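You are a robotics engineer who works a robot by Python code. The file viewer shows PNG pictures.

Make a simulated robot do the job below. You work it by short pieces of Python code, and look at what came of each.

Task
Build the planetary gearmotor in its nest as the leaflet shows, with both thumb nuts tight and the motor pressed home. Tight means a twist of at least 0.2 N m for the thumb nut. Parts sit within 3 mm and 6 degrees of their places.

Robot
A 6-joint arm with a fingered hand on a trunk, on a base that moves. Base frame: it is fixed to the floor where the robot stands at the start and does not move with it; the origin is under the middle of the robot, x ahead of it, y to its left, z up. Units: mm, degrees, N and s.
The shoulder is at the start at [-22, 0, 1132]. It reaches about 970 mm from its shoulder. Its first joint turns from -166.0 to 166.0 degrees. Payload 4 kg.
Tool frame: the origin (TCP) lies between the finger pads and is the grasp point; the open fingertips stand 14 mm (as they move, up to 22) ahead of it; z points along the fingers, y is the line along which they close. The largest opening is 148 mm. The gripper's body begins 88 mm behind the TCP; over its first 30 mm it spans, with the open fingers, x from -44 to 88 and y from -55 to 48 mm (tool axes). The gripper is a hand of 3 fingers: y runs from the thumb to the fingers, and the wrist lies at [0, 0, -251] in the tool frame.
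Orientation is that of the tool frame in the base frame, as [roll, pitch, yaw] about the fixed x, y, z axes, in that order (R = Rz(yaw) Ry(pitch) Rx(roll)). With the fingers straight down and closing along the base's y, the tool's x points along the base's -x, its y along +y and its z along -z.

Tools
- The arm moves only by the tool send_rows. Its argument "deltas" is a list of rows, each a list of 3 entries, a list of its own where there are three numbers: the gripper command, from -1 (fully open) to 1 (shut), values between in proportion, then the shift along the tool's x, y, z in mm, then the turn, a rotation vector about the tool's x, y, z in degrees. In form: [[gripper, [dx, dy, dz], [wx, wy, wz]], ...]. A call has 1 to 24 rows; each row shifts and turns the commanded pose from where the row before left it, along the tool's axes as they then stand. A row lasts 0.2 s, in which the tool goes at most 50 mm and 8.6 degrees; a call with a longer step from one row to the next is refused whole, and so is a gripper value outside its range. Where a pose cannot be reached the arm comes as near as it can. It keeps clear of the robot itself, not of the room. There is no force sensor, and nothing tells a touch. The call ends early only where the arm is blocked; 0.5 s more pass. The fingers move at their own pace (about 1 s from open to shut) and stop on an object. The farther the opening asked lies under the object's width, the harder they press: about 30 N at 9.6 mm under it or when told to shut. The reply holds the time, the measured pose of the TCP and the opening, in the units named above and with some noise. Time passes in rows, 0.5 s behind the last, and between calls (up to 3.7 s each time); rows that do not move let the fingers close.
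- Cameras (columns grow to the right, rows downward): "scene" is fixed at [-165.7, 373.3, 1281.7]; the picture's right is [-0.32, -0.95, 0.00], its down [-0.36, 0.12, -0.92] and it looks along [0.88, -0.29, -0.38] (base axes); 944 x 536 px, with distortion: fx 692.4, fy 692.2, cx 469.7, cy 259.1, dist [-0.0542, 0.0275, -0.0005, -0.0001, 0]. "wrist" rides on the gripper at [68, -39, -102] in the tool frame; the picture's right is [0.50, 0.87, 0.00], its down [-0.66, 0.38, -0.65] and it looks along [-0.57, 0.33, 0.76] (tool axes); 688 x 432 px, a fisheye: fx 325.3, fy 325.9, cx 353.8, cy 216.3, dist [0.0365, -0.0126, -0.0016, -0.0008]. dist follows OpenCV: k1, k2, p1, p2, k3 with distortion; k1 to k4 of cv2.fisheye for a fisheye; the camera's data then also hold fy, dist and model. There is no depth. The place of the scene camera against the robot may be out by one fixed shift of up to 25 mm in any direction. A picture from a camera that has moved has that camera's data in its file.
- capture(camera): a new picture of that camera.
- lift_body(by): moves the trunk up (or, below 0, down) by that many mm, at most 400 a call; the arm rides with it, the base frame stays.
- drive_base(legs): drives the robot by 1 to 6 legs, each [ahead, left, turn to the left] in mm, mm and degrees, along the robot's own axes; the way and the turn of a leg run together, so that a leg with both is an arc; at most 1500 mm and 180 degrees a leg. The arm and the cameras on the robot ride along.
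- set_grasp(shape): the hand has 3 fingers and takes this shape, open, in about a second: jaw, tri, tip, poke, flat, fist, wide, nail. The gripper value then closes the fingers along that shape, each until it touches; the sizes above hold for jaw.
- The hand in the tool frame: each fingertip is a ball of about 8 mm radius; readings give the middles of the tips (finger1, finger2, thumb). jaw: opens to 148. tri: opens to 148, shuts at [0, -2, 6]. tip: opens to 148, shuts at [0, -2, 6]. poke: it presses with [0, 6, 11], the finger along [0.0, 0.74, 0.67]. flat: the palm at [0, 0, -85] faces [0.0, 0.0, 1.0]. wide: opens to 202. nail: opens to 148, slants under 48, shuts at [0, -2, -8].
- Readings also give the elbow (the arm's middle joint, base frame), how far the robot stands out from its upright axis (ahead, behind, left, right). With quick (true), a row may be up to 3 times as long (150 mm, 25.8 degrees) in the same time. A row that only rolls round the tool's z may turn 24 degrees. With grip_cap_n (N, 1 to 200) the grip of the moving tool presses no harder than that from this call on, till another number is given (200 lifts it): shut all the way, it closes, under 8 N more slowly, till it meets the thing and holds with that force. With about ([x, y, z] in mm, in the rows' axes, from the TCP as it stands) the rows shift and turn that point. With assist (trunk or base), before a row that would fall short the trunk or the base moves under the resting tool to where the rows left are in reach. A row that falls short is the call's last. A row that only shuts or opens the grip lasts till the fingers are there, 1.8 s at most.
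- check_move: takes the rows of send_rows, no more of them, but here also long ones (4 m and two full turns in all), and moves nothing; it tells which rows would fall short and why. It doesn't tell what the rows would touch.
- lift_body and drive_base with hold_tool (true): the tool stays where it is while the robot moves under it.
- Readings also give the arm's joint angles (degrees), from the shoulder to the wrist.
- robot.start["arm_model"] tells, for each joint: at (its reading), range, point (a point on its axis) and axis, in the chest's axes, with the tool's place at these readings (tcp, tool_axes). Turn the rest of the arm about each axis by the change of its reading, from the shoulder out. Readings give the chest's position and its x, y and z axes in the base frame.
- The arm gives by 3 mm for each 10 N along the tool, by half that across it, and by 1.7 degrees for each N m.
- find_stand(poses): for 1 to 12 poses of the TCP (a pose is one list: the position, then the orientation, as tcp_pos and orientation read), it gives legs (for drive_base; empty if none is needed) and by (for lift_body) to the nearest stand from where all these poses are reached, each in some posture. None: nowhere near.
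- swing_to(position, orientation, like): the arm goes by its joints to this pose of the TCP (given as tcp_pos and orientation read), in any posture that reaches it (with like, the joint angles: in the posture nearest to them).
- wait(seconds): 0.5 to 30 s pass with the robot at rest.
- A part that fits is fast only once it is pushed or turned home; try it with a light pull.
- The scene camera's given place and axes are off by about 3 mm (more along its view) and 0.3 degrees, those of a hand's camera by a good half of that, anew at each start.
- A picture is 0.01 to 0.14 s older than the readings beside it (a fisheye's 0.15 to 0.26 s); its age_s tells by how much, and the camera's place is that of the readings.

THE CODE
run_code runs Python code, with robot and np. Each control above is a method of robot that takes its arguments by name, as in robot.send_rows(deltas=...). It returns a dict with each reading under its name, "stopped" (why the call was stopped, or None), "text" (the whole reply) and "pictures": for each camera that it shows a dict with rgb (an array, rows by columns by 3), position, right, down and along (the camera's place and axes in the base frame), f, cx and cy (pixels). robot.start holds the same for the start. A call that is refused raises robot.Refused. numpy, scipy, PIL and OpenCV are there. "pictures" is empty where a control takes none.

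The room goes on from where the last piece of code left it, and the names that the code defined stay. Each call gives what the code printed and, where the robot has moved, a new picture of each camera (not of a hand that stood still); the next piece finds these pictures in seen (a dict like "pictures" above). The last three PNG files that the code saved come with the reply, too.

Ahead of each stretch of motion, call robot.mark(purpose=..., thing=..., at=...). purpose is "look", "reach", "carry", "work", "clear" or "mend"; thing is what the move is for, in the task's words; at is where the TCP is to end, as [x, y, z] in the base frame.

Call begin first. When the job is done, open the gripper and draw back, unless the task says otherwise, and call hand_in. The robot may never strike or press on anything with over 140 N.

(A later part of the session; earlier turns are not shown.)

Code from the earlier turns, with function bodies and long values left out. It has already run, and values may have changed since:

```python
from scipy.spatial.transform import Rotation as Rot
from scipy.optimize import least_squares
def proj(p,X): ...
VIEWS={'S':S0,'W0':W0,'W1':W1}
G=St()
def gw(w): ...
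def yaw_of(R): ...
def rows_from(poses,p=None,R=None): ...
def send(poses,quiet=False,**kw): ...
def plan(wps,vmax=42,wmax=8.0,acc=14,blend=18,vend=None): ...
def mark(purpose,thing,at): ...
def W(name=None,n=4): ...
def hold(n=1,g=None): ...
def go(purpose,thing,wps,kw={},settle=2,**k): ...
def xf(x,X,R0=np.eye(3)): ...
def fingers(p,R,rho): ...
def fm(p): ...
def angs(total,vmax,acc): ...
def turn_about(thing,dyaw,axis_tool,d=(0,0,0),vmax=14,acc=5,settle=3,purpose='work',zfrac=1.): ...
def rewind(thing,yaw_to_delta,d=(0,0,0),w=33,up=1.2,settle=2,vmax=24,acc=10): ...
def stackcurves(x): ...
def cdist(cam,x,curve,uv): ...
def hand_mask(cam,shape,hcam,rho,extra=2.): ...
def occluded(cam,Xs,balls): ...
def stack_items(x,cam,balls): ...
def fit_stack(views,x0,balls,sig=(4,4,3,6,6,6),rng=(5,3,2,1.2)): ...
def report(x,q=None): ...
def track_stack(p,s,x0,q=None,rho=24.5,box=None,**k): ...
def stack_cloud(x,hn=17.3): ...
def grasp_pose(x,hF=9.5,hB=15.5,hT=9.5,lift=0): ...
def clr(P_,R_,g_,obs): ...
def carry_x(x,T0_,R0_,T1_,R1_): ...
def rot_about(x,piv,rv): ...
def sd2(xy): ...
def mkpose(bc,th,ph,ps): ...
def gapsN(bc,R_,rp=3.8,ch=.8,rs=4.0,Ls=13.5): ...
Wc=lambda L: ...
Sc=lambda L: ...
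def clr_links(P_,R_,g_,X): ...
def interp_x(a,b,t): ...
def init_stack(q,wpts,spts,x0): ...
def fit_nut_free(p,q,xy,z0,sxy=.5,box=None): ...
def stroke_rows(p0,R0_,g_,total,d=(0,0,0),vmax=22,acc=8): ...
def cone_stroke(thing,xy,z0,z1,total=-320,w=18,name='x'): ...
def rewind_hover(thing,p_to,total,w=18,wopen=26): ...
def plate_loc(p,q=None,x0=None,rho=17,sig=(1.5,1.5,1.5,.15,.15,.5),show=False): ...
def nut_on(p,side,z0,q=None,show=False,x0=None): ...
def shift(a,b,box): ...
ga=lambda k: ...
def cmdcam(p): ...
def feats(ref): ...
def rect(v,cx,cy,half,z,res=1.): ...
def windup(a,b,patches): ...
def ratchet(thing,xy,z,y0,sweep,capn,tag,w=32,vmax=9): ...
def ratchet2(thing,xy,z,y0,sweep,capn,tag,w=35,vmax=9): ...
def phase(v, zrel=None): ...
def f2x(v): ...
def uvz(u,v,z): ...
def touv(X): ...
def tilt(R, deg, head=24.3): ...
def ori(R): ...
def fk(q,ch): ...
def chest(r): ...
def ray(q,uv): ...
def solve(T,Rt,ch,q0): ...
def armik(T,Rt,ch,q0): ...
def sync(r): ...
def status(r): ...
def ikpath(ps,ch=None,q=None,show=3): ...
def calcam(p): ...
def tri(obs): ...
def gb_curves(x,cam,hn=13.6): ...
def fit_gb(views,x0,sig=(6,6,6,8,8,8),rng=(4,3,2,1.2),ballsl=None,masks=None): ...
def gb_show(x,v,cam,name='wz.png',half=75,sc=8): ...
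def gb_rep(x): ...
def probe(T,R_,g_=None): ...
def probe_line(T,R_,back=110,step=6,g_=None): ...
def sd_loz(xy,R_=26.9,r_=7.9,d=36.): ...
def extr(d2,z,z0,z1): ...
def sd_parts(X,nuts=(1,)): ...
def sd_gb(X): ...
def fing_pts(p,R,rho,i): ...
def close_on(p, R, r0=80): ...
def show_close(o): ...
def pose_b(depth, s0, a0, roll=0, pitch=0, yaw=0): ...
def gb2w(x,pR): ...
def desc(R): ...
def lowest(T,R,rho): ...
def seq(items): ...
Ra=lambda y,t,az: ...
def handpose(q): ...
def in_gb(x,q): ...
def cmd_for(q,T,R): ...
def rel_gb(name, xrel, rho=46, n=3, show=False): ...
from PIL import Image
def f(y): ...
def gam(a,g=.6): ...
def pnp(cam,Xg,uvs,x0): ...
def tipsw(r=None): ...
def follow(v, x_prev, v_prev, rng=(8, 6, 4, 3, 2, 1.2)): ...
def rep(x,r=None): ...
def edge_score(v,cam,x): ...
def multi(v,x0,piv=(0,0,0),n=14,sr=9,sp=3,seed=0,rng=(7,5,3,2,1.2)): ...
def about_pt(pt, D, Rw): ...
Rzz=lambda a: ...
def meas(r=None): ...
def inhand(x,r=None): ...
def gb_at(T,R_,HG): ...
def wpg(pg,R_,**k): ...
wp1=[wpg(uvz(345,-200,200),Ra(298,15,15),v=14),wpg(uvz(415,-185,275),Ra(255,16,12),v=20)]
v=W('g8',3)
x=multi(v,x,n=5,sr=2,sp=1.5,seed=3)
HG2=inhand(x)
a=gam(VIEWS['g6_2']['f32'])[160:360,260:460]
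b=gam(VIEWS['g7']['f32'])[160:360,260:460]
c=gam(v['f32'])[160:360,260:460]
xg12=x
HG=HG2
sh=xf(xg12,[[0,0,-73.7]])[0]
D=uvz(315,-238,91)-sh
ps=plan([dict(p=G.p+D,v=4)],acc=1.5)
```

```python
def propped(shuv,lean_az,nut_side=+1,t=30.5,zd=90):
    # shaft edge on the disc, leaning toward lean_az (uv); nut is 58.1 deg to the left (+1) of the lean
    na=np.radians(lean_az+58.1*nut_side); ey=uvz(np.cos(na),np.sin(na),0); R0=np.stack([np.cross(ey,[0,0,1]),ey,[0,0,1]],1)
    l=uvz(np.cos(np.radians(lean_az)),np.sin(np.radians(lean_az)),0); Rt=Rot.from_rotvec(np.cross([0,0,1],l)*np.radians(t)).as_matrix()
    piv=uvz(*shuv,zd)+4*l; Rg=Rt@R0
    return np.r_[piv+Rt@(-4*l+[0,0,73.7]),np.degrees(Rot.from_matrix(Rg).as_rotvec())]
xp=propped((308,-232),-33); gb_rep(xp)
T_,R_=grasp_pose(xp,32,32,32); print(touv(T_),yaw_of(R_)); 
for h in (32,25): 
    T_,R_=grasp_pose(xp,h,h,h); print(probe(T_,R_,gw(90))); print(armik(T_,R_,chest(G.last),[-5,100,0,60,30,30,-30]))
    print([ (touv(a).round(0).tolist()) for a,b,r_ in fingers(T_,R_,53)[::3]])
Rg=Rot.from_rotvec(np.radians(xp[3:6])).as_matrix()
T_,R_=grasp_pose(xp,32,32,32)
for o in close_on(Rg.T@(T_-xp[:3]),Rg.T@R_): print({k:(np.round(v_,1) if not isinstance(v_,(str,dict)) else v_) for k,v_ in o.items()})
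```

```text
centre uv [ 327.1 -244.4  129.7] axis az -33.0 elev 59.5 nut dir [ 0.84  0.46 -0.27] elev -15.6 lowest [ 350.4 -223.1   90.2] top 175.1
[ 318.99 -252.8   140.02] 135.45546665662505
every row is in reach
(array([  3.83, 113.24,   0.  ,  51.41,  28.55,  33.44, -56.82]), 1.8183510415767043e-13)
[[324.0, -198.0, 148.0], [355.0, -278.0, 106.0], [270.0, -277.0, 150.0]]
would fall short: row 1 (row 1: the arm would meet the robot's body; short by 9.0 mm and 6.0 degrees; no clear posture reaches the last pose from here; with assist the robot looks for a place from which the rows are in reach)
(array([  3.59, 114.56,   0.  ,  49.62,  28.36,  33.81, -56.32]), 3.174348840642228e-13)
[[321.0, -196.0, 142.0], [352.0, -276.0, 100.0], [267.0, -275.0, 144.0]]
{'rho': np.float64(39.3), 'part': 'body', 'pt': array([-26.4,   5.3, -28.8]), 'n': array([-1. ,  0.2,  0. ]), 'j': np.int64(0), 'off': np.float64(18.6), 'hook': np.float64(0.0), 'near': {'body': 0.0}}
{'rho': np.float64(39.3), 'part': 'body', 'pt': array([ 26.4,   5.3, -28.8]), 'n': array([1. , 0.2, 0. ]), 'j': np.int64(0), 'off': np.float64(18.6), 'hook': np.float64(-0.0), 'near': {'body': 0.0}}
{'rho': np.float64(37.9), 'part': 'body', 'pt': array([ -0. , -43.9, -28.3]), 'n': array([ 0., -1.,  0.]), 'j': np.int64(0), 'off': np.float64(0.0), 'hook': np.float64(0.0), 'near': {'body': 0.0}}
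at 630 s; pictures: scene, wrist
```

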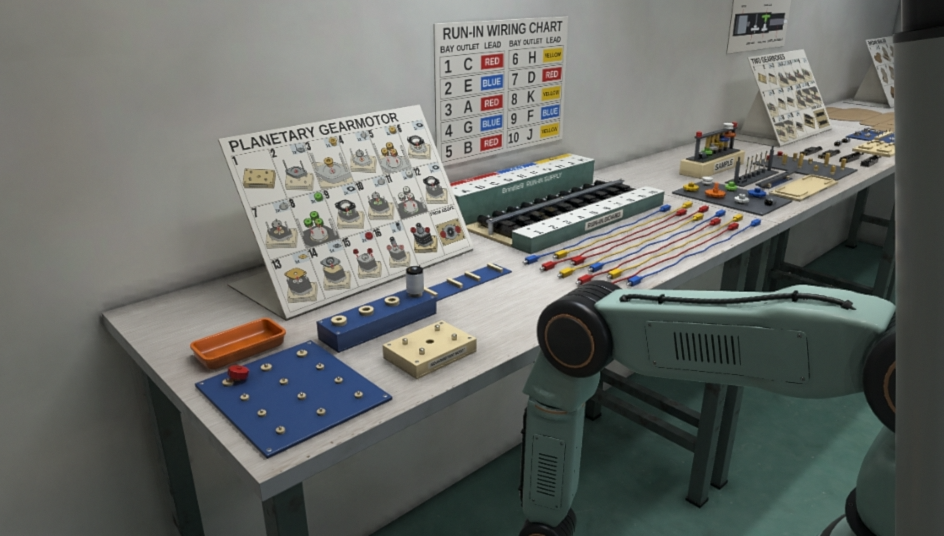

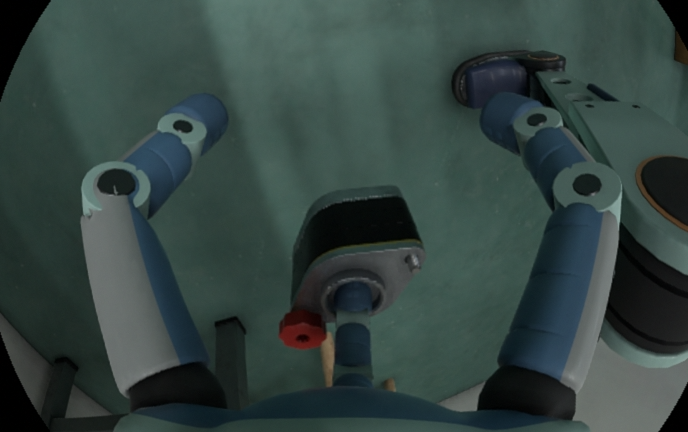

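```python
D=uvz(308,-232,88)-sh
wp=[dict(p=G.p+D*[1,1,0]+[0,0,D[2]+14],v=5),dict(p=G.p+D,v=3)]
r=go('mend','gearbox',wp,settle=1,acc=1.5,blend=8)
v=W('g9',3); x=multi(v,gb_at(*meas(),HG),n=10,sr=4,sp=1.5,rng=(6,4,3,2,1.2)); x=multi(v,x,n=3,sr=2,sp=1.5,seed=3); rep(x); HG3=inhand(x); print(HG3[0].round(1),HG3[1].round(3)); gb_show(x,v,calcam(v),half=110,sc=4); print(touv(xf(x,[[0,0,-73.7]])[0])); xg13=x
```

```text
t 639.5 tcp [ 403.  -138.   172.7] cmd [ 404.14 -138.94  175.43] err [-1.14  0.94 -2.73] rot err [ 0.21  0.35 -0.  ] yaw 256.3 w 110.7 stopped None
   tips [[54.9, 32.0, 4.9], [-55.0, 31.8, 6.4], [0.3, -62.9, 6.5]] q [-3.2, 102.1, 0.0, 77.0, -40.9, 7.2, -95.8]
[(np.float64(6.8), 0.35), (np.float64(6.0), 0.47), (np.float64(5.3), 0.42), (np.float64(5.2), 0.48), (np.float64(5.1), 0.47)]
[(np.float64(9.1), 0.43), (np.float64(9.1), 0.4), (np.float64(9.1), 0.43)]
centre uv [ 302.2 -178.7  104.7] axis az -47.0 elev 54.5 nut dir [ 0.88  0.44 -0.2 ] elev -11.3 lowest [ 305.1 -182.2   64.6] top 145.8
tips in gb [[48.1, -119.2, 74.5], [15.3, -19.6, 41.5], [108.4, -30.9, 98.4]]
[-89.5  54.   32. ] [[ 0.31 -0.91  0.29]
 [-0.8  -0.41 -0.43]
 [ 0.51 -0.1  -0.85]]
[ 284.94 -160.11   69.07]
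at 640 s; pictures: scene, wrist, wz.png
```

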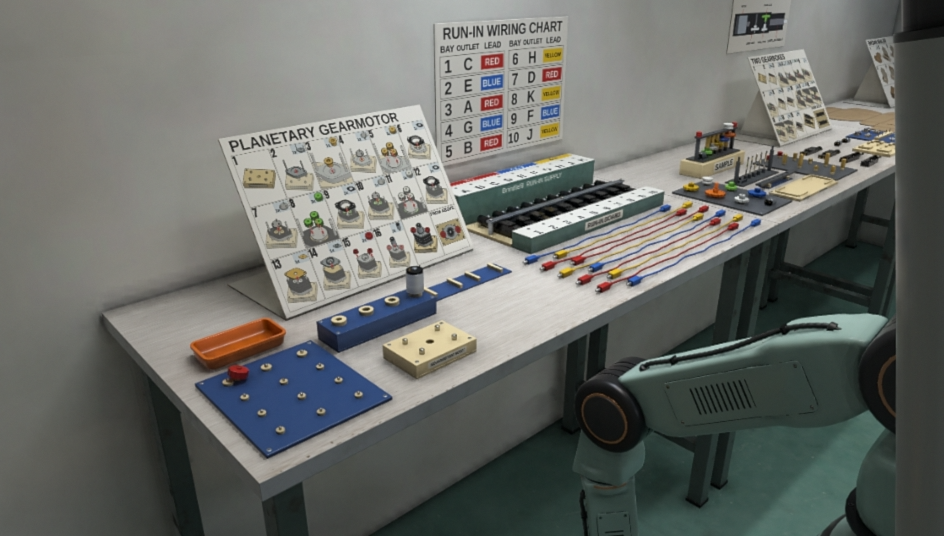

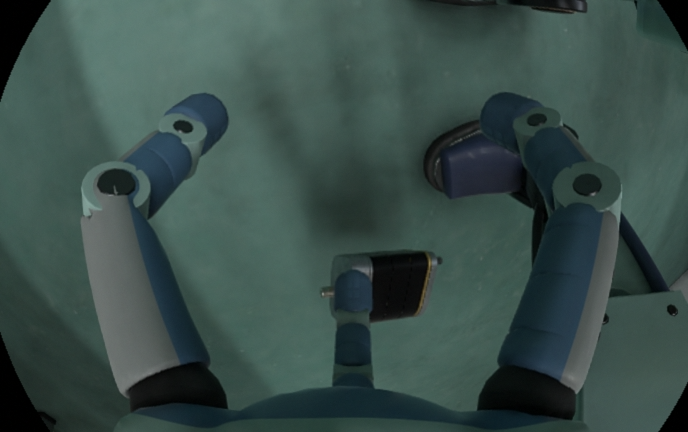

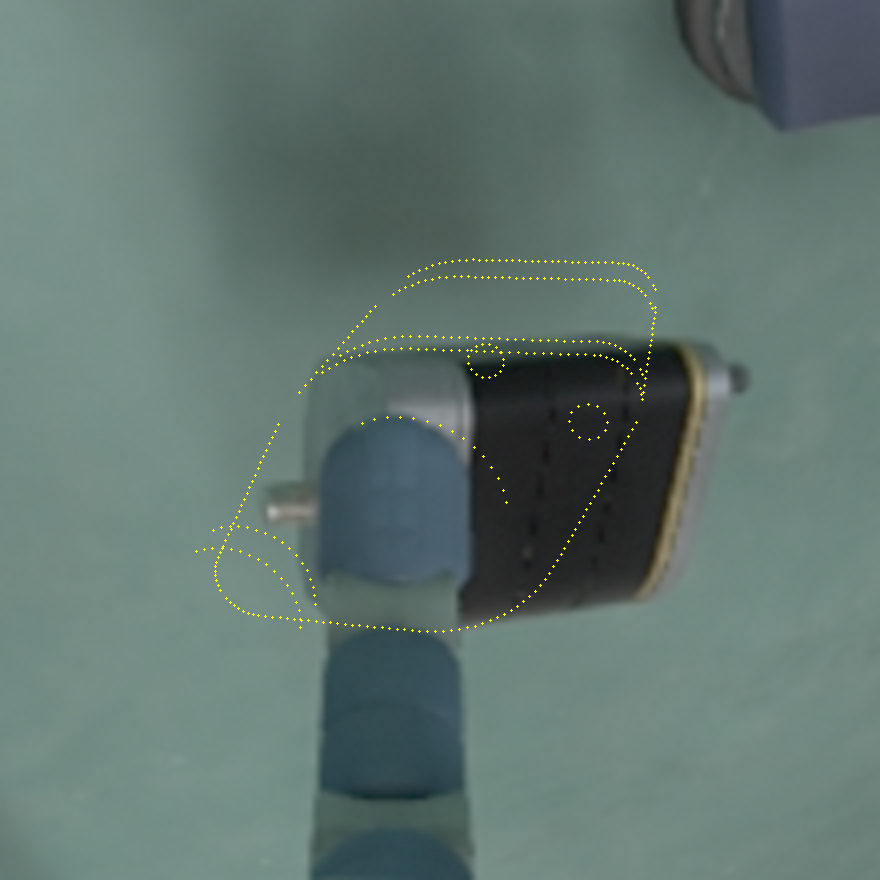

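```python
v=W('g10',6); cam=calcam(v)
crop_=gam(v['f32'])[220:350,300:470]; Image.fromarray(crop_).resize((170*8,130*8),Image.BICUBIC).save('a.png')
print(touv(cam['position']))
```

```text
[ 329.87 -359.69  280.3 ]
at 640 s; pictures: a.png
```

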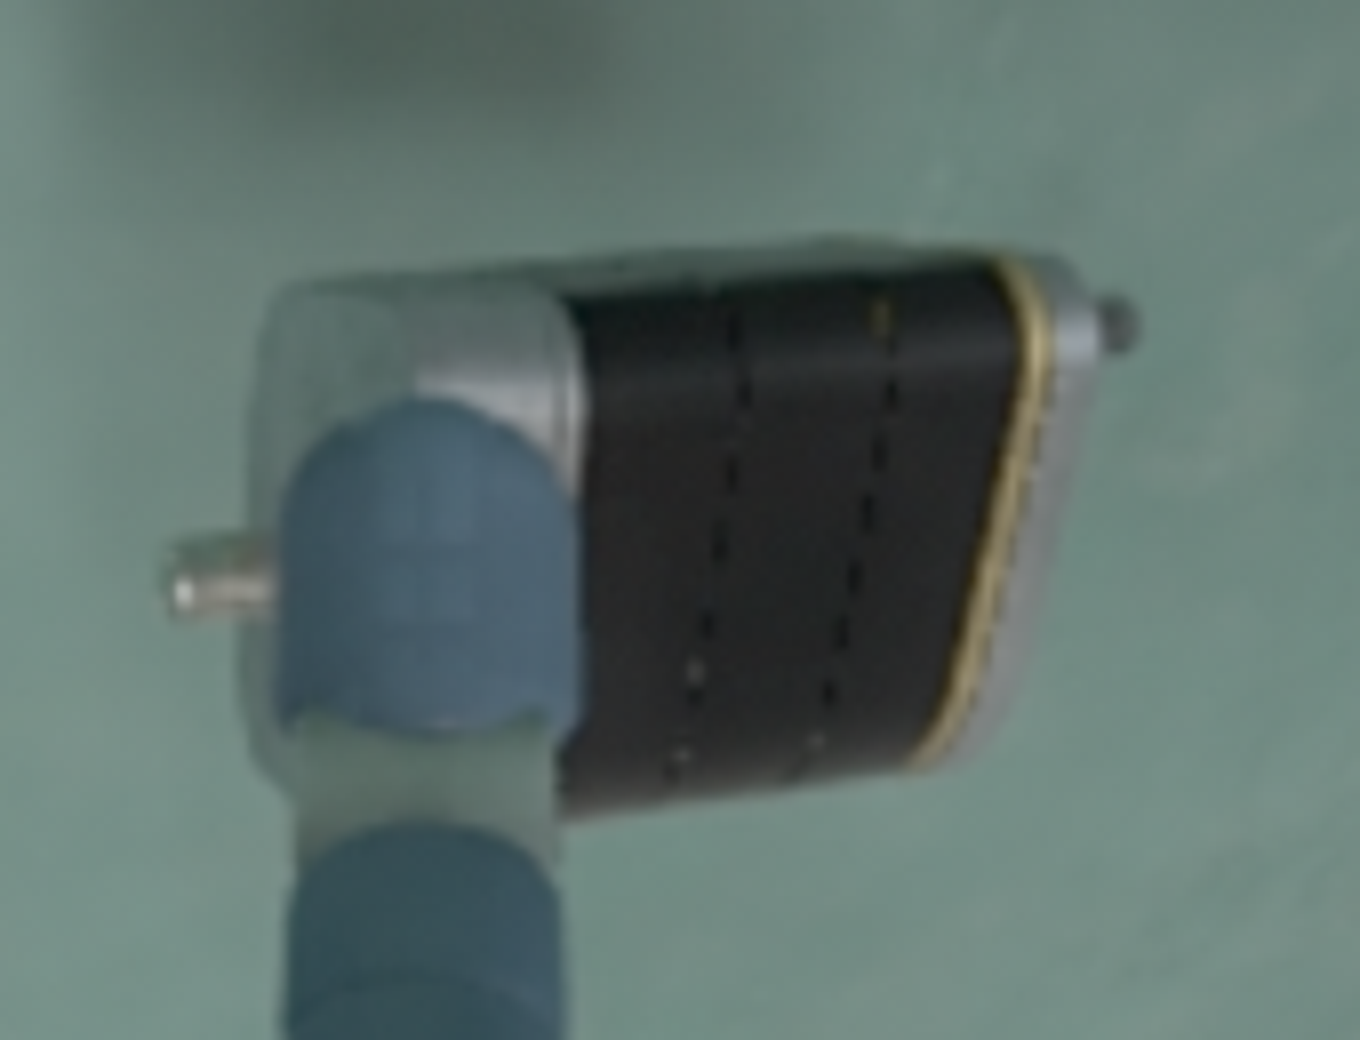

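```python
def lying(cuv,az,roll,z=116.9):
    ax=uvz(np.cos(np.radians(az)),np.sin(np.radians(az)),0); h=np.cross([0,0,1],ax)   # h: to the left of the axis
    ey=h*np.cos(np.radians(roll))+np.array([0,0,1])*np.sin(np.radians(roll)); R_=np.stack([np.cross(ey,ax),ey,ax],1)
    return np.r_[uvz(*cuv,z)+ax*30,np.degrees(Rot.from_matrix(R_).as_rotvec())]
Xg=np.array([[0,0,-73.7],[0,-36,9.5],[0,-43.9,-7],[0,-43.9,-46.6]]); uvs=np.array([[170,578],[1128,325],[1020,335],[583,365]])/8+[300,220]-.44
def f(y): return (proj(cam,xf(lying(y[:2],y[2],y[3],y[4]),Xg))-uvs).ravel()
r_=least_squares(lambda y:np.r_[f(y),(y[3]+148)*.5],[310,-170,170,-148,117]); print(r_.x.round(1),r_.fun.round(1))
x0=lying(r_.x[:2],*r_.x[2:])
balls=[(t,10.5) for t in tipsw()]+[(a+(b-a)*s,10) for a,b,_ in fingers(*meas(),63.5)[3:6] for s in (0,.33,.66,1)]
x,e=fit_gb([(v['f32'],cam)],x0,rng=(4,3,2,1.2),ballsl=[balls]); print(e); gb_rep(x); xg14=x; gb_show(x,v,cam,half=80,sc=6)
```

```text
[ 297.5 -172.   163.6 -150.9  112.3] [ 0.3 -1.1  1.1  1.3 -0.7 -1.5 -0.6  1.1 -1.5]
0.3102998936959557
centre uv [ 298.1 -172.8  115.3] axis az 162.6 elev 0.1 nut dir [ 0.27  0.87 -0.41] elev -24.2 lowest [ 274.7 -131.5   87.3] top 142.3
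at 640 s; pictures: wz.png
```

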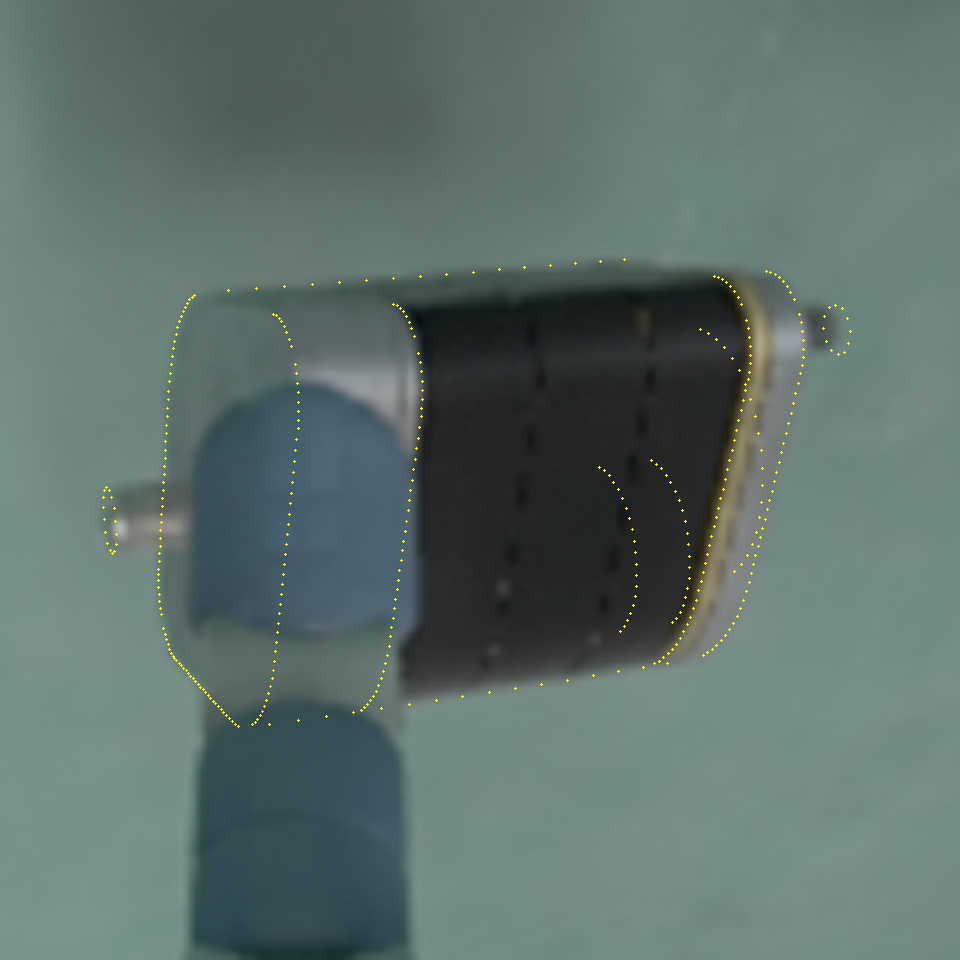

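```python
xg=xg14.copy(); xg[2]+=1.0
Rg=Rot.from_rotvec(np.radians(xg[3:6])).as_matrix(); print(touv(Rg.T).round(2))
sxx=np.sign(Rg[2,0]); print('x up?',sxx)
def clamp_pose(x,zT=-40,droll=4,pitch=3,off=0,side=0):
    # TCP at gearbox z=zT; thumb toward +z; tip plane passes the socket centre (+off toward the palm); droll: hand less rolled than the gearbox
    Rg=Rot.from_rotvec(np.radians(x[3:6])).as_matrix(); s=np.sign(Rg[2,0])
    ez=np.array([-s,0,0.]); ey=np.array([0,0,-1.]); Rl=np.stack([np.cross(ey,ez),ey,ez],1)
    up=Rg.T@[0,0,1]; sg=np.sign(np.cross(-ez,up)[2])
    Rl=Rot.from_euler('z',sg*droll,degrees=True).as_matrix()@Rl
    Rl=Rl@Rot.from_euler('x',pitch,degrees=True).as_matrix()
    th=np.array([0,0,4.])-Rl[:,2]*off+Rl[:,0]*side; rho=4-zT
    p=th+Rl[:,1]*rho-Rl[:,2]*6
    return x[:3]+Rg@p,Rg@Rl,p,Rl
def lean(R_):
    zu=touv(-R_[:,2]); return round(np.degrees(np.arccos(zu[2])),1),round(np.degrees(np.arctan2(zu[1],zu[0])),1)
for zT,dr,pi in [(-40,4,3),(-48,4,3),(-48,8,3),(-48,4,0),(-48,4,-3),(-48,4,6)]:
    T_,R_,p_,Rl=clamp_pose(xg,zT,dr,pi); print(zT,dr,pi,touv(T_).round(0),round(yaw_of(R_)),lean(R_),probe(T_,R_,gw(110))[:120], armik(T_,R_,chest(G.last),[-15,110,0,60,-60,20,90])[0].round(0))
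    print('   ',[ (touv(a).round(0).tolist()) for a,b,r_ in fingers(T_,R_,63)[::3]])
    for o in close_on(p_,Rl): print('   ',{k:(np.round(v_,1).tolist() if not isinstance(v_,(str,dict)) else v_) for k,v_ in o.items()})
big=[]
for L_ in G.log:
    t=np.array(L_[3].get('fingertips',[[0,0,0]]*3)); rho=np.hypot(t[:,0],t[:,1])
    if np.ptp(rho)>9 and L_[3].get('shape')=='jaw': big.append((L_[3]['time'],round(L_[2],2),rho.round(0).tolist()))
print(big)
```

```text
[[ 0.12  0.39  0.91]
 [ 0.27  0.87 -0.41]
 [-0.95  0.3   0.  ]]
x up? 1.0
-40 4 3 [ 308. -175.  120.] 97 (np.float64(20.4), np.float64(63.7)) would fall short: row 1 (row 1: the arm would meet the robot's body; short by 116.0 mm and 143.0 degrees; another postur [-27. 115.   0.  54. -47.  24.  92.]
    [[354.0, -136.0, 92.0], [322.0, -238.0, 131.0], [246.0, -156.0, 117.0]]
    {'rho': 54.5, 'part': 'body', 'pt': [-0.6, 43.9, -60.2], 'n': [-0.0, 0.6, -0.8], 'j': 0, 'off': 26.2, 'hook': 2.0, 'near': {'body': 0.0}}
    {'rho': 53.5, 'part': 'body', 'pt': [-4.3, -42.6, -60.2], 'n': [-0.3, -0.5, -0.8], 'j': 0, 'off': 29.0, 'hook': 15.6, 'near': {'body': 0.0}}
    {'rho': 53.1, 'part': 'boss', 'pt': [14.2, -1.0, 6.3], 'n': [-0.1, 0.0, 1.0], 'j': 5, 'off': 7.4, 'hook': 7.4, 'near': {'body': 5.6, 'boss': 0.0}}
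-48 4 3 [ 316. -177.  119.] 97 (np.float64(20.4), np.float64(63.7)) would fall short: row 1 (row 1: the arm would meet the robot's body; short by 114.0 mm and 143.0 degrees; another postur [-26. 115.   0.  53. -46.  25.  90.]
    [[362.0, -139.0, 92.0], [330.0, -240.0, 131.0], [253.0, -159.0, 117.0]]
    {'rho': 42.0, 'part': 'body', 'pt': [-1.8, 38.5, -60.2], 'n': [0.0, 0.0, -1.0], 'j': 0, 'off': 60.0, 'hook': -3.0, 'near': {'body': 0.0}}
    {'rho': 41.9, 'part': 'body', 'pt': [-7.1, -37.8, -60.2], 'n': [0.0, 0.0, -1.0], 'j': 0, 'off': 60.0, 'hook': -3.0, 'near': {'body': 0.0}}
    {'rho': 63.0, 'part': 'boss', 'pt': [17.1, -1.2, 6.3], 'n': [0.2, -0.0, 1.0], 'j': 7, 'off': 6.8, 'hook': -6.8, 'near': {'boss': 0.0}}
-48 8 3 [ 316. -177.  119.] 97 (np.float64(16.5), np.float64(61.6)) would fall short: row 1 (row 1: the arm would meet the robot's body; short by 113.0 mm and 141.0 degrees; another postur [-25. 113.   0.  57. -53.  19.  97.]
    [[362.0, -137.0, 96.0], [330.0, -241.0, 127.0], [253.0, -159.0, 117.0]]
    {'rho': 42.0, 'part': 'body', 'pt': [0.9, 38.5, -60.2], 'n': [0.0, 0.0, -1.0], 'j': 0, 'off': 60.0, 'hook': -3.0, 'near': {'body': 0.0}}
    {'rho': 41.8, 'part': 'body', 'pt': [-8.9, -36.6, -60.2], 'n': [-0.1, -0.1, -1.0], 'j': 0, 'off': 56.3, 'hook': 1.4, 'near': {'body': 0.0}}
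    {'rho': 63.0, 'part': 'boss', 'pt': [16.9, -2.4, 6.3], 'n': [0.2, -0.0, 1.0], 'j': 7, 'off': 6.8, 'hook': -6.8, 'near': {'boss': 0.0}}
-48 4 0 [ 316. -176.  122.] 97 (np.float64(20.2), np.float64(72.3)) would fall short: row 1 (row 1: the arm would meet the robot's body; short by 114.0 mm and 142.0 degrees; another postur [-28. 114.   0.  55. -55.  24. 101.]
    [[362.0, -138.0, 96.0], [331.0, -239.0, 135.0], [253.0, -159.0, 116.0]]
    {'rho': 41.7, 'part': 'body', 'pt': [2.1, 38.0, -60.2], 'n': [0.0, 0.0, -1.0], 'j': 0, 'off': 60.0, 'hook': 0.0, 'near': {'body': 0.0}}
    {'rho': 41.7, 'part': 'body', 'pt': [-3.3, -37.9, -60.2], 'n': [0.0, 0.0, -1.0], 'j': 0, 'off': 60.0, 'hook': 0.0, 'near': {'body': 0.0}}
    {'rho': 61.9, 'part': 'boss', 'pt': [15.5, -1.1, 6.3], 'n': [0.0, 0.0, 1.0], 'j': 6, 'off': 0.0, 'hook': 0.0, 'near': {'boss': 0.0}}
-48 4 -3 [ 316. -175.  124.] 97 (np.float64(20.4), np.float64(80.9)) would fall short: row 1 (row 1: the arm would meet the robot's body; short by 115.0 mm and 143.0 degrees; another postur [-29. 114.   0.  57. -64.  24. 111.]
    [[363.0, -136.0, 100.0], [331.0, -237.0, 139.0], [253.0, -159.0, 116.0]]
    {'rho': 41.8, 'part': 'body', 'pt': [5.9, 37.8, -60.2], 'n': [0.0, 0.0, -1.0], 'j': 0, 'off': 60.0, 'hook': 3.0, 'near': {'body': 0.0}}
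    {'rho': 41.8, 'part': 'body', 'pt': [0.6, -38.3, -60.2], 'n': [0.0, 0.0, -1.0], 'j': 0, 'off': 60.0, 'hook': 3.0, 'near': {'body': 0.0}}
    {'rho': 60.9, 'part': 'boss', 'pt': [14.8, -1.0, 6.3], 'n': [0.0, 0.0, 1.0], 'j': 6, 'off': 3.0, 'hook': -3.0, 'near': {'body': 5.4, 'boss': 0.0}}
-48 4 6 [ 316. -178.  117.] 97 (np.float64(21.1), np.float64(55.4)) would fall short: row 1 (row 1: the arm would meet the robot's body; short by 113.0 mm and 142.0 degrees; another postur [-25. 116.   0.  49. -37.  27.  80.]
    [[361.0, -140.0, 88.0], [329.0, -241.0, 127.0], [253.0, -158.0, 118.0]]
    {'rho': 42.6, 'part': 'body', 'pt': [-5.6, 39.3, -60.2], 'n': [0.0, 0.0, -1.0], 'j': 0, 'off': 60.2, 'hook': -6.0, 'near': {'body': 0.0}}
    {'rho': 42.1, 'part': 'body', 'pt': [-9.0, -36.4, -60.2], 'n': [-0.2, -0.1, -1.0], 'j': 0, 'off': 52.1, 'hook': 5.2, 'near': {'body': 0.0}}
    {'rho': 64.1, 'part': 'boss', 'pt': [17.1, -1.2, 6.3], 'n': [0.2, -0.0, 1.0], 'j': 7, 'off': 8.0, 'hook': -8.0, 'near': {'body': 5.7, 'boss': 0.0}}
[(37.8, 0.97, [6.0, 10.0, 71.0]), (39.3, 0.97, [6.0, 7.0, 38.0]), (65.3, 1.0, [14.0, 12.0, 1.0]), (244.4, 1.0, [22.0, 37.0, 36.0]), (245.7, 1.0, [22.0, 37.0, 36.0]), (249.4, 1.0, [22.0, 37.0, 36.0]), (250.3, 1.0, [22.0, 37.0, 36.0]), (252.0, 1.0, [22.0, 37.0, 36.0]), (254.1, 1.0, [21.0, 39.0, 35.0]), (255.6, 1.0, [20.0, 38.0, 35.0]), (256.7, 1.0, [20.0, 38.0, 35.0]), (258.0, 1.0, [20.0, 38.0, 35.0]), (259.1, 1.0, [21.0, 38.0, 35.0]), (260.4, 1.0, [19.0, 38.0, 35.0]), (556.8, 1.0, [15.0, 15.0, 5.0]), (557.7, 1.0, [12.0, 13.0, 3.0]), (568.0, 1.0, [11.0, 12.0, 1.0]), (602.3, 1.0, [41.0, 33.0, 32.0]), (603.5, 1.0, [42.0, 28.0, 32.0]), (606.9, 1.0, [34.0, 28.0, 19.0]), (607.7, 1.0, [34.0, 28.0, 19.0])]
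at 640 s; pictures: scene, wrist
```

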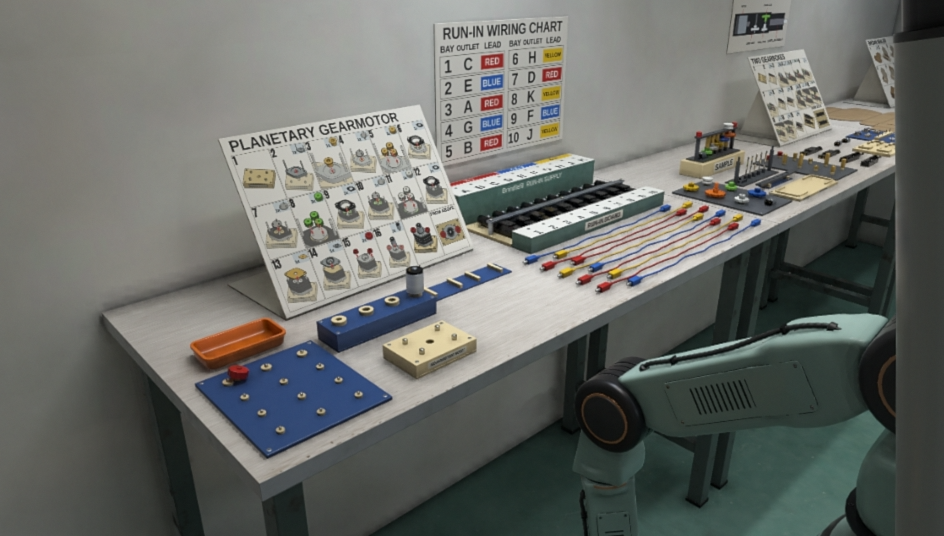

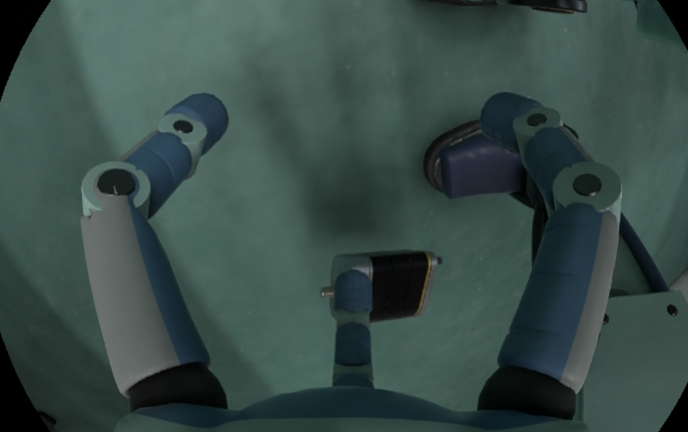

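```python
def chk(wp,**k):
    ps=plan(wp,**k); n=len(ps); idx=np.unique(np.round(np.linspace(0,n-1,min(24,n))).astype(int))
    return ps,robot.check_move(deltas=rows_from([ps[i] for i in idx]))['text'].split('\n')[0][:170]
for zT,dr,pi,off in [(-54,14,6,0),(-54,10,6,0),(-54,14,4,-2),(-54,10,3,-3),(-56,14,6,0),(-56,10,5,-1)]:
    T_,R_,p_,Rl=clamp_pose(xg,zT,dr,pi,off)
    wp=[dict(p=uvz(385,-255,205),R=Ra(235,17,15),g=-1),dict(p=uvz(395,-195,205),R=Ra(130,17,20)),dict(p=T_-R_[:,2]*62,R=R_),dict(p=T_,R=R_,v=10)]
    ps,txt=chk(wp,vmax=30); print(zT,dr,pi,off,touv(T_).round(0),lean(R_),len(ps),txt)
    print('   ',[ (touv(a).round(0).tolist()) for a,b,r_ in fingers(T_,R_,80)[::3]])
    for o in close_on(p_,Rl): print('   ',{k:(np.round(v_,1).tolist() if not isinstance(v_,(str,dict)) else v_) for k,v_ in o.items()})
q_=ikpath(ps,show=3)
```

```text
-54 14 6 0 [ 321. -180.  116.] (np.float64(11.9), np.float64(41.4)) 28 every row is in reach
    [[380.0, -127.0, 93.0], [338.0, -261.0, 118.0], [243.0, -155.0, 119.0]]
    {'rho': 30.6, 'part': 'body', 'pt': [-1.2, 29.6, -60.2], 'n': [0.0, 0.0, -1.0], 'j': 0, 'off': 60.2, 'hook': -6.0, 'near': {'body': 0.0}}
    {'rho': 30.6, 'part': 'body', 'pt': [-15.0, -25.6, -60.2], 'n': [0.0, 0.0, -1.0], 'j': 0, 'off': 60.2, 'hook': -6.0, 'near': {'body': 0.0}}
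    {'rho': 71.7, 'part': 'boss', 'pt': [16.6, -4.1, 6.3], 'n': [0.2, -0.1, 1.0], 'j': 7, 'off': 8.6, 'hook': -8.6, 'near': {'body': 4.4, 'boss': 0.0}}
-54 10 6 0 [ 321. -180.  116.] (np.float64(15.4), np.float64(49.0)) 28 every row is in reach
    [[379.0, -129.0, 88.0], [338.0, -261.0, 123.0], [243.0, -155.0, 119.0]]
    {'rho': 30.6, 'part': 'body', 'pt': [-3.3, 29.5, -60.2], 'n': [0.0, 0.0, -1.0], 'j': 0, 'off': 60.2, 'hook': -6.0, 'near': {'body': 0.0}}
    {'rho': 30.6, 'part': 'body', 'pt': [-13.2, -26.5, -60.2], 'n': [0.0, 0.0, -1.0], 'j': 0, 'off': 60.2, 'hook': -6.0, 'near': {'body': 0.0}}
    {'rho': 71.7, 'part': 'boss', 'pt': [16.8, -3.0, 6.3], 'n': [0.2, -0.0, 1.0], 'j': 7, 'off': 8.6, 'hook': -8.6, 'near': {'body': 4.4, 'boss': 0.0}}
-54 14 4 -2 [ 321. -180.  116.] (np.float64(11.0), np.float64(50.5)) 28 every row is in reach
    [[380.0, -127.0, 94.0], [338.0, -261.0, 119.0], [242.0, -155.0, 116.0]]
    {'rho': 30.4, 'part': 'body', 'pt': [-0.7, 29.3, -60.2], 'n': [0.0, 0.0, -1.0], 'j': 0, 'off': 60.1, 'hook': -4.0, 'near': {'body': 0.0}}
    {'rho': 30.4, 'part': 'body', 'pt': [-14.4, -25.5, -60.2], 'n': [0.0, 0.0, -1.0], 'j': 0, 'off': 60.1, 'hook': -4.0, 'near': {'body': 0.0}}
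    {'rho': 71.3, 'part': 'boss', 'pt': [16.6, -4.1, 6.3], 'n': [0.3, -0.1, 1.0], 'j': 8, 'off': 11.5, 'hook': -11.5, 'near': {'body': 4.9, 'boss': 0.0}}
-54 10 3 -3 [ 321. -180.  116.] (np.float64(14.5), np.float64(60.1)) 29 every row is in reach
    [[380.0, -128.0, 90.0], [339.0, -260.0, 125.0], [242.0, -156.0, 115.0]]
    {'rho': 30.3, 'part': 'body', 'pt': [-2.5, 29.0, -60.2], 'n': [0.0, 0.0, -1.0], 'j': 0, 'off': 60.0, 'hook': -3.0, 'near': {'body': 0.0}}
    {'rho': 30.3, 'part': 'body', 'pt': [-12.2, -26.4, -60.2], 'n': [0.0, 0.0, -1.0], 'j': 0, 'off': 60.0, 'hook': -3.0, 'near': {'body': 0.0}}
    {'rho': 71.1, 'part': 'boss', 'pt': [16.8, -3.0, 6.3], 'n': [0.1, -0.0, 1.0], 'j': 8, 'off': 5.2, 'hook': -5.2, 'near': {'body': 5.1, 'boss': 0.0}}
-56 14 6 0 [ 323. -181.  116.] (np.float64(11.9), np.float64(41.4)) 28 every row is in reach
    [[382.0, -128.0, 93.0], [340.0, -261.0, 118.0], [245.0, -156.0, 119.0]]
    {'rho': 26.6, 'part': 'body', 'pt': [-2.1, 26.2, -60.2], 'n': [0.0, 0.0, -1.0], 'j': 0, 'off': 60.2, 'hook': -6.0, 'near': {'body': 0.0}}
    {'rho': 26.6, 'part': 'body', 'pt': [-14.2, -22.2, -60.2], 'n': [0.0, 0.0, -1.0], 'j': 0, 'off': 60.2, 'hook': -6.0, 'near': {'body': 0.0}}
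    {'rho': 74.3, 'part': 'boss', 'pt': [16.6, -4.1, 6.3], 'n': [0.2, -0.1, 1.0], 'j': 7, 'off': 8.8, 'hook': -8.8, 'near': {'body': 3.9, 'boss': 0.0}}
-56 10 5 -1 [ 323. -181.  116.] (np.float64(15.1), np.float64(52.6)) 29 every row is in reach
    [[381.0, -129.0, 89.0], [340.0, -261.0, 124.0], [245.0, -156.0, 117.0]]
    {'rho': 26.5, 'part': 'body', 'pt': [-3.6, 25.9, -60.2], 'n': [0.0, 0.0, -1.0], 'j': 0, 'off': 60.1, 'hook': -5.0, 'near': {'body': 0.0}}
    {'rho': 26.5, 'part': 'body', 'pt': [-12.3, -23.1, -60.2], 'n': [0.0, 0.0, -1.0], 'j': 0, 'off': 60.1, 'hook': -5.0, 'near': {'body': 0.0}}
    {'rho': 74.1, 'part': 'boss', 'pt': [16.8, -3.0, 6.3], 'n': [0.1, -0.0, 1.0], 'j': 7, 'off': 2.5, 'hook': -2.5, 'near': {'body': 4.1, 'boss': 0.0}}
0 [-4, 101, 0, 77, -36, 8, -97] e 0.0 elbow [ 418. -268.  766.] wrist [ 393. -265.  419.] tcp [ 322. -287.  180.]
3 [-7, 97, 0, 73, -14, 16, -97] e 0.0 elbow [ 428. -247.  791.] wrist [ 455. -235.  444.] tcp [ 384. -254.  205.]
6 [-9, 97, 0, 72, -14, 16, -72] e 0.0 elbow [ 426. -237.  791.] wrist [ 457. -221.  445.] tcp [ 387. -240.  205.]
9 [-10, 97, 0, 71, -14, 17, -47] e 0.0 elbow [ 424. -226.  791.] wrist [ 458. -206.  445.] tcp [ 390. -227.  205.]
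12 [-12, 97, 0, 70, -14, 18, -22] e 0.0 elbow [ 421. -215.  790.] wrist [ 460. -191.  445.] tcp [ 392. -214.  205.]
15 [-14, 97, 0, 69, -14, 19, 2] e 0.0 elbow [ 418. -205.  789.] wrist [ 463. -176.  445.] tcp [ 394. -201.  205.]
18 [-17, 99, 0, 71, -27, 15, 42] e 0.0 elbow [ 408. -183.  782.] wrist [ 429. -152.  436.] tcp [ 373. -185.  194.]
21 [-24, 102, 0, 72, -56, 14, 97] e 0.0 elbow [ 384. -149.  764.] wrist [ 377. -120.  418.] tcp [ 336. -170.  176.]
24 [-23, 106, 0, 66, -54, 15, 96] e 0.0 elbow [ 370. -153.  740.] wrist [ 369. -121.  394.] tcp [ 329. -173.  152.]
27 [-23, 112, 0, 59, -48, 16, 89] e 0.0 elbow [ 351. -164.  712.] wrist [ 364. -127.  366.] tcp [ 324. -179.  124.]
28 [-22, 113, 0, 56, -46, 17, 87] e 0.0 elbow [ 345. -167.  703.] wrist [ 363. -129.  358.] tcp [ 323. -181.  116.]
at 640 s; pictures: scene, wrist
```

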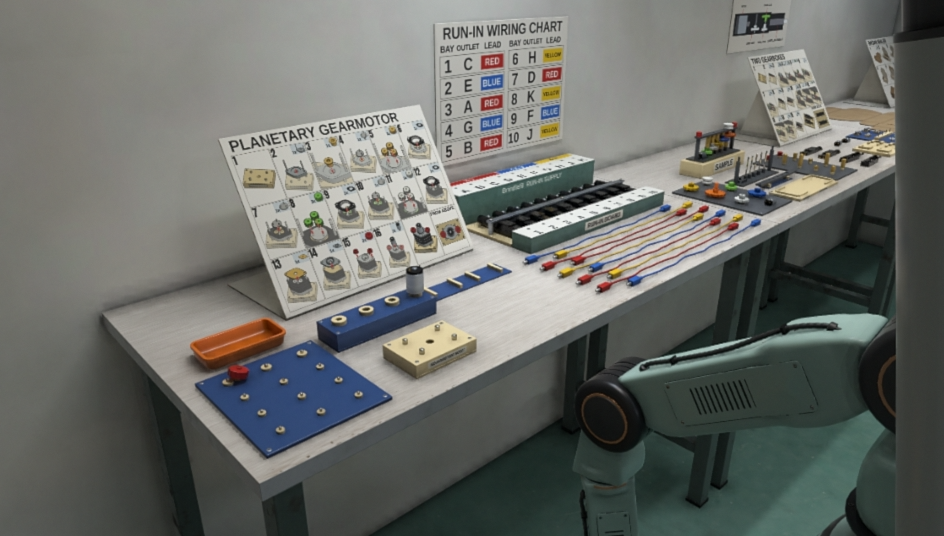

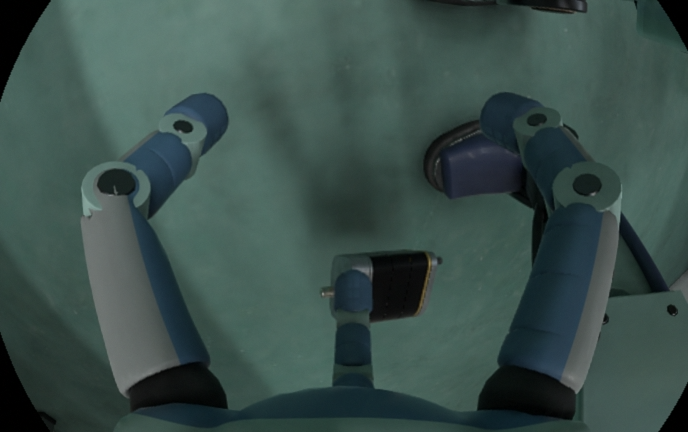

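```python
sync(G.last)
T_,R_,p_,Rl=clamp_pose(xg,-54,10,5,-1)
wp=[dict(p=uvz(385,-255,205),R=Ra(235,17,15),g=-1),dict(p=uvz(395,-195,205),R=Ra(130,17,20)),dict(p=T_-R_[:,2]*58,R=R_)]
ps,txt=chk(wp,vmax=34); print(txt)
if txt.startswith('every'):
    r=go('mend','gearbox',wp,vmax=34,settle=1)
    v=W('g11',4); cam=calcam(v)
    x=multi(v,xg,piv=(0,0,-30),n=6,sr=2,sp=1.5,rng=(5,3,2,1.2)); rep(x); xg15=x; gb_show(x,v,cam,half=110,sc=4)
```

```text
every row is in reach
t 644.5 tcp [369.6 -16.  172. ] cmd [370.3  -17.25 172.22] err [-0.7   1.25 -0.22] rot err [-0.19 -0.14 -0.1 ] yaw 96.9 w 147.2 stopped None
   tips [[71.7, 41.0, 5.7], [-70.4, 40.7, 5.8], [0.2, -81.9, 6.6]] q [-24.4, 102.9, 0.0, 71.4, -57.6, 14.6, 101.1]
[(np.float64(24.7), 0.35), (np.float64(24.7), 0.34), (np.float64(24.7), 0.34), (np.float64(24.7), 0.34), (np.float64(24.7), 0.34)]
centre uv [ 297.  -172.7  117.6] axis az 162.7 elev -0.3 nut dir [ 0.27  0.87 -0.42] elev -24.6 lowest [ 265.2 -128.9   89. ] top 144.7
tips in gb [[59.1, 63.8, -100.7], [33.9, -76.0, -100.1], [57.0, -8.2, 21.9]]
at 645 s; pictures: scene, wrist, wz.png
```

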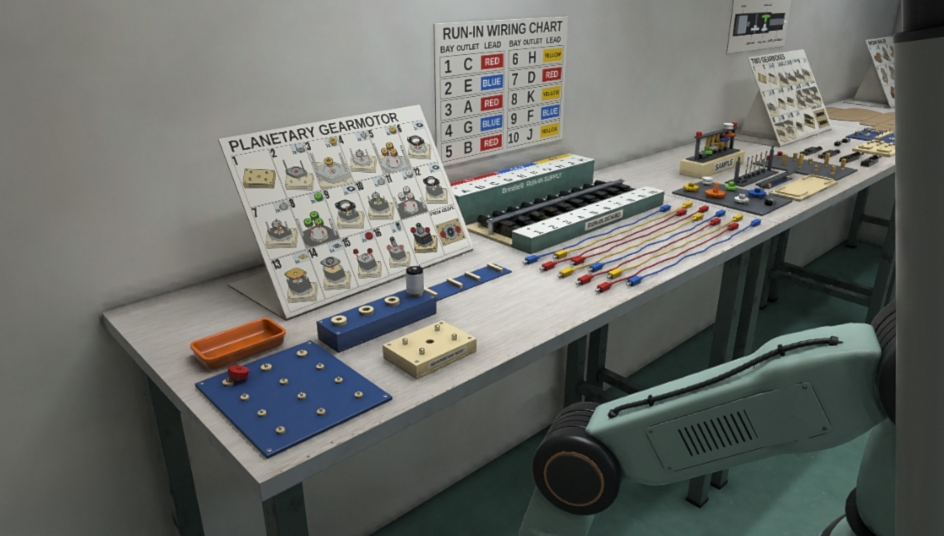

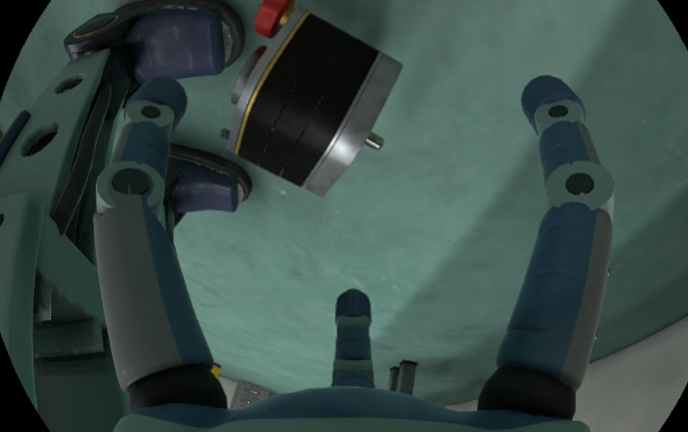

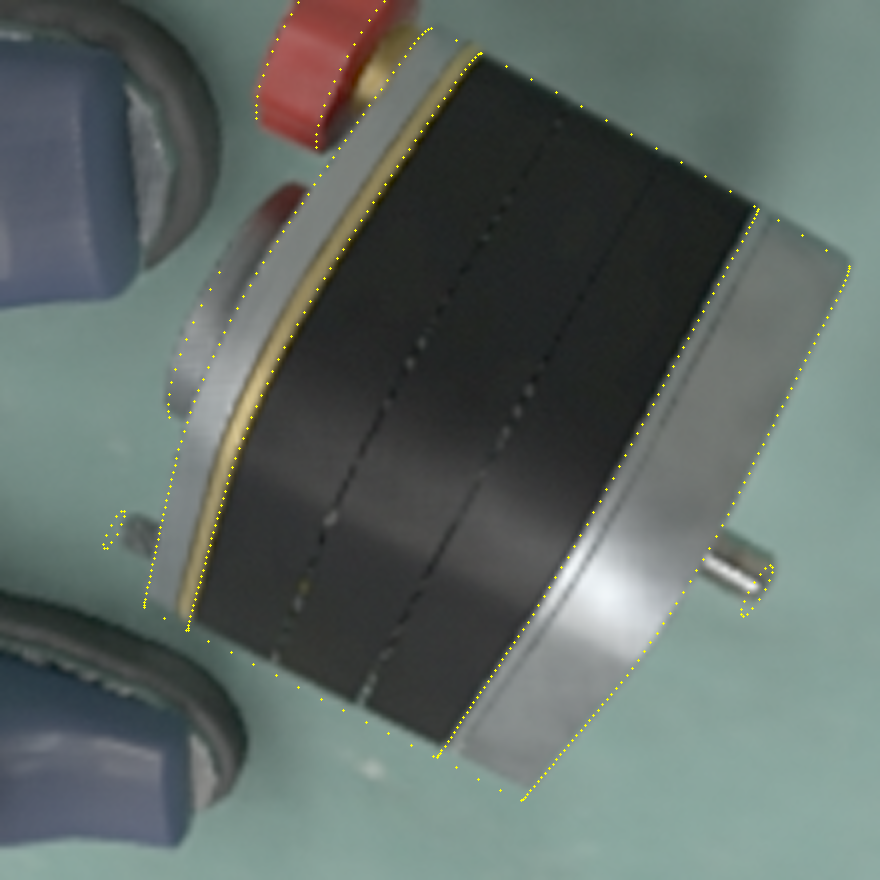

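```python
T_,R_,p_,Rl=clamp_pose(xg15,-54,10,5,-1)
err=np.array(G.last['tcp_pos'])-G.p
wp=[dict(p=T_-err,R=R_,v=12)]
ps,txt=chk(wp); print(txt)
if txt.startswith('every'):
    r=go('mend','gearbox',wp,settle=1,acc=5)
    if not r['stopped']:
        r=send(hold(1,1.0),grip_cap_n=3)
    v=W('g12',3); cam=calcam(v)
    x=multi(v,xg15,piv=(0,0,-30),n=3,sr=2,sp=1.5,rng=(5,3,2,1.2)); rep(x); xg16=x; gb_show(x,v,cam,half=140,sc=3)
```

```text
every row is in reach
t 646.3 tcp [366.9 -34.  117.9] cmd [366.49 -33.45 117.89] err [ 0.41 -0.55  0.01] rot err [-0.15  0.14 -0.15] yaw 96.9 w 147.2 stopped None
   tips [[71.7, 41.0, 5.7], [-70.4, 40.7, 5.8], [0.2, -81.9, 6.6]] q [-22.9, 113.1, 0.0, 57.2, -48.5, 17.2, 90.1]
t 651.8 tcp [366.9 -34.1 118.2] cmd [366.49 -33.45 117.89] err [ 0.41 -0.65  0.31] rot err [-0.23 -0.07 -0.1 ] yaw 96.9 w 61.7 stopped None
   tips [[19.2, 12.8, 5.7], [-10.6, 10.7, 7.0], [0.3, -70.6, 4.8]] q [-22.9, 113.1, 0.0, 57.3, -49.0, 17.2, 90.6]
[(np.float64(28.2), 0.38), (np.float64(28.1), 0.39), (np.float64(19.1), 0.4)]
centre uv [ 296.3 -173.   116.5] axis az 162.6 elev -0.1 nut dir [ 0.28  0.88 -0.39] elev -22.8 lowest [ 264.6 -128.3   89. ] top 143.4
tips in gb [[-3.0, 17.9, -68.0], [-8.3, -11.4, -65.8], [2.1, -1.8, 15.0]]
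at 652 s; pictures: scene, wrist, wz.png
```

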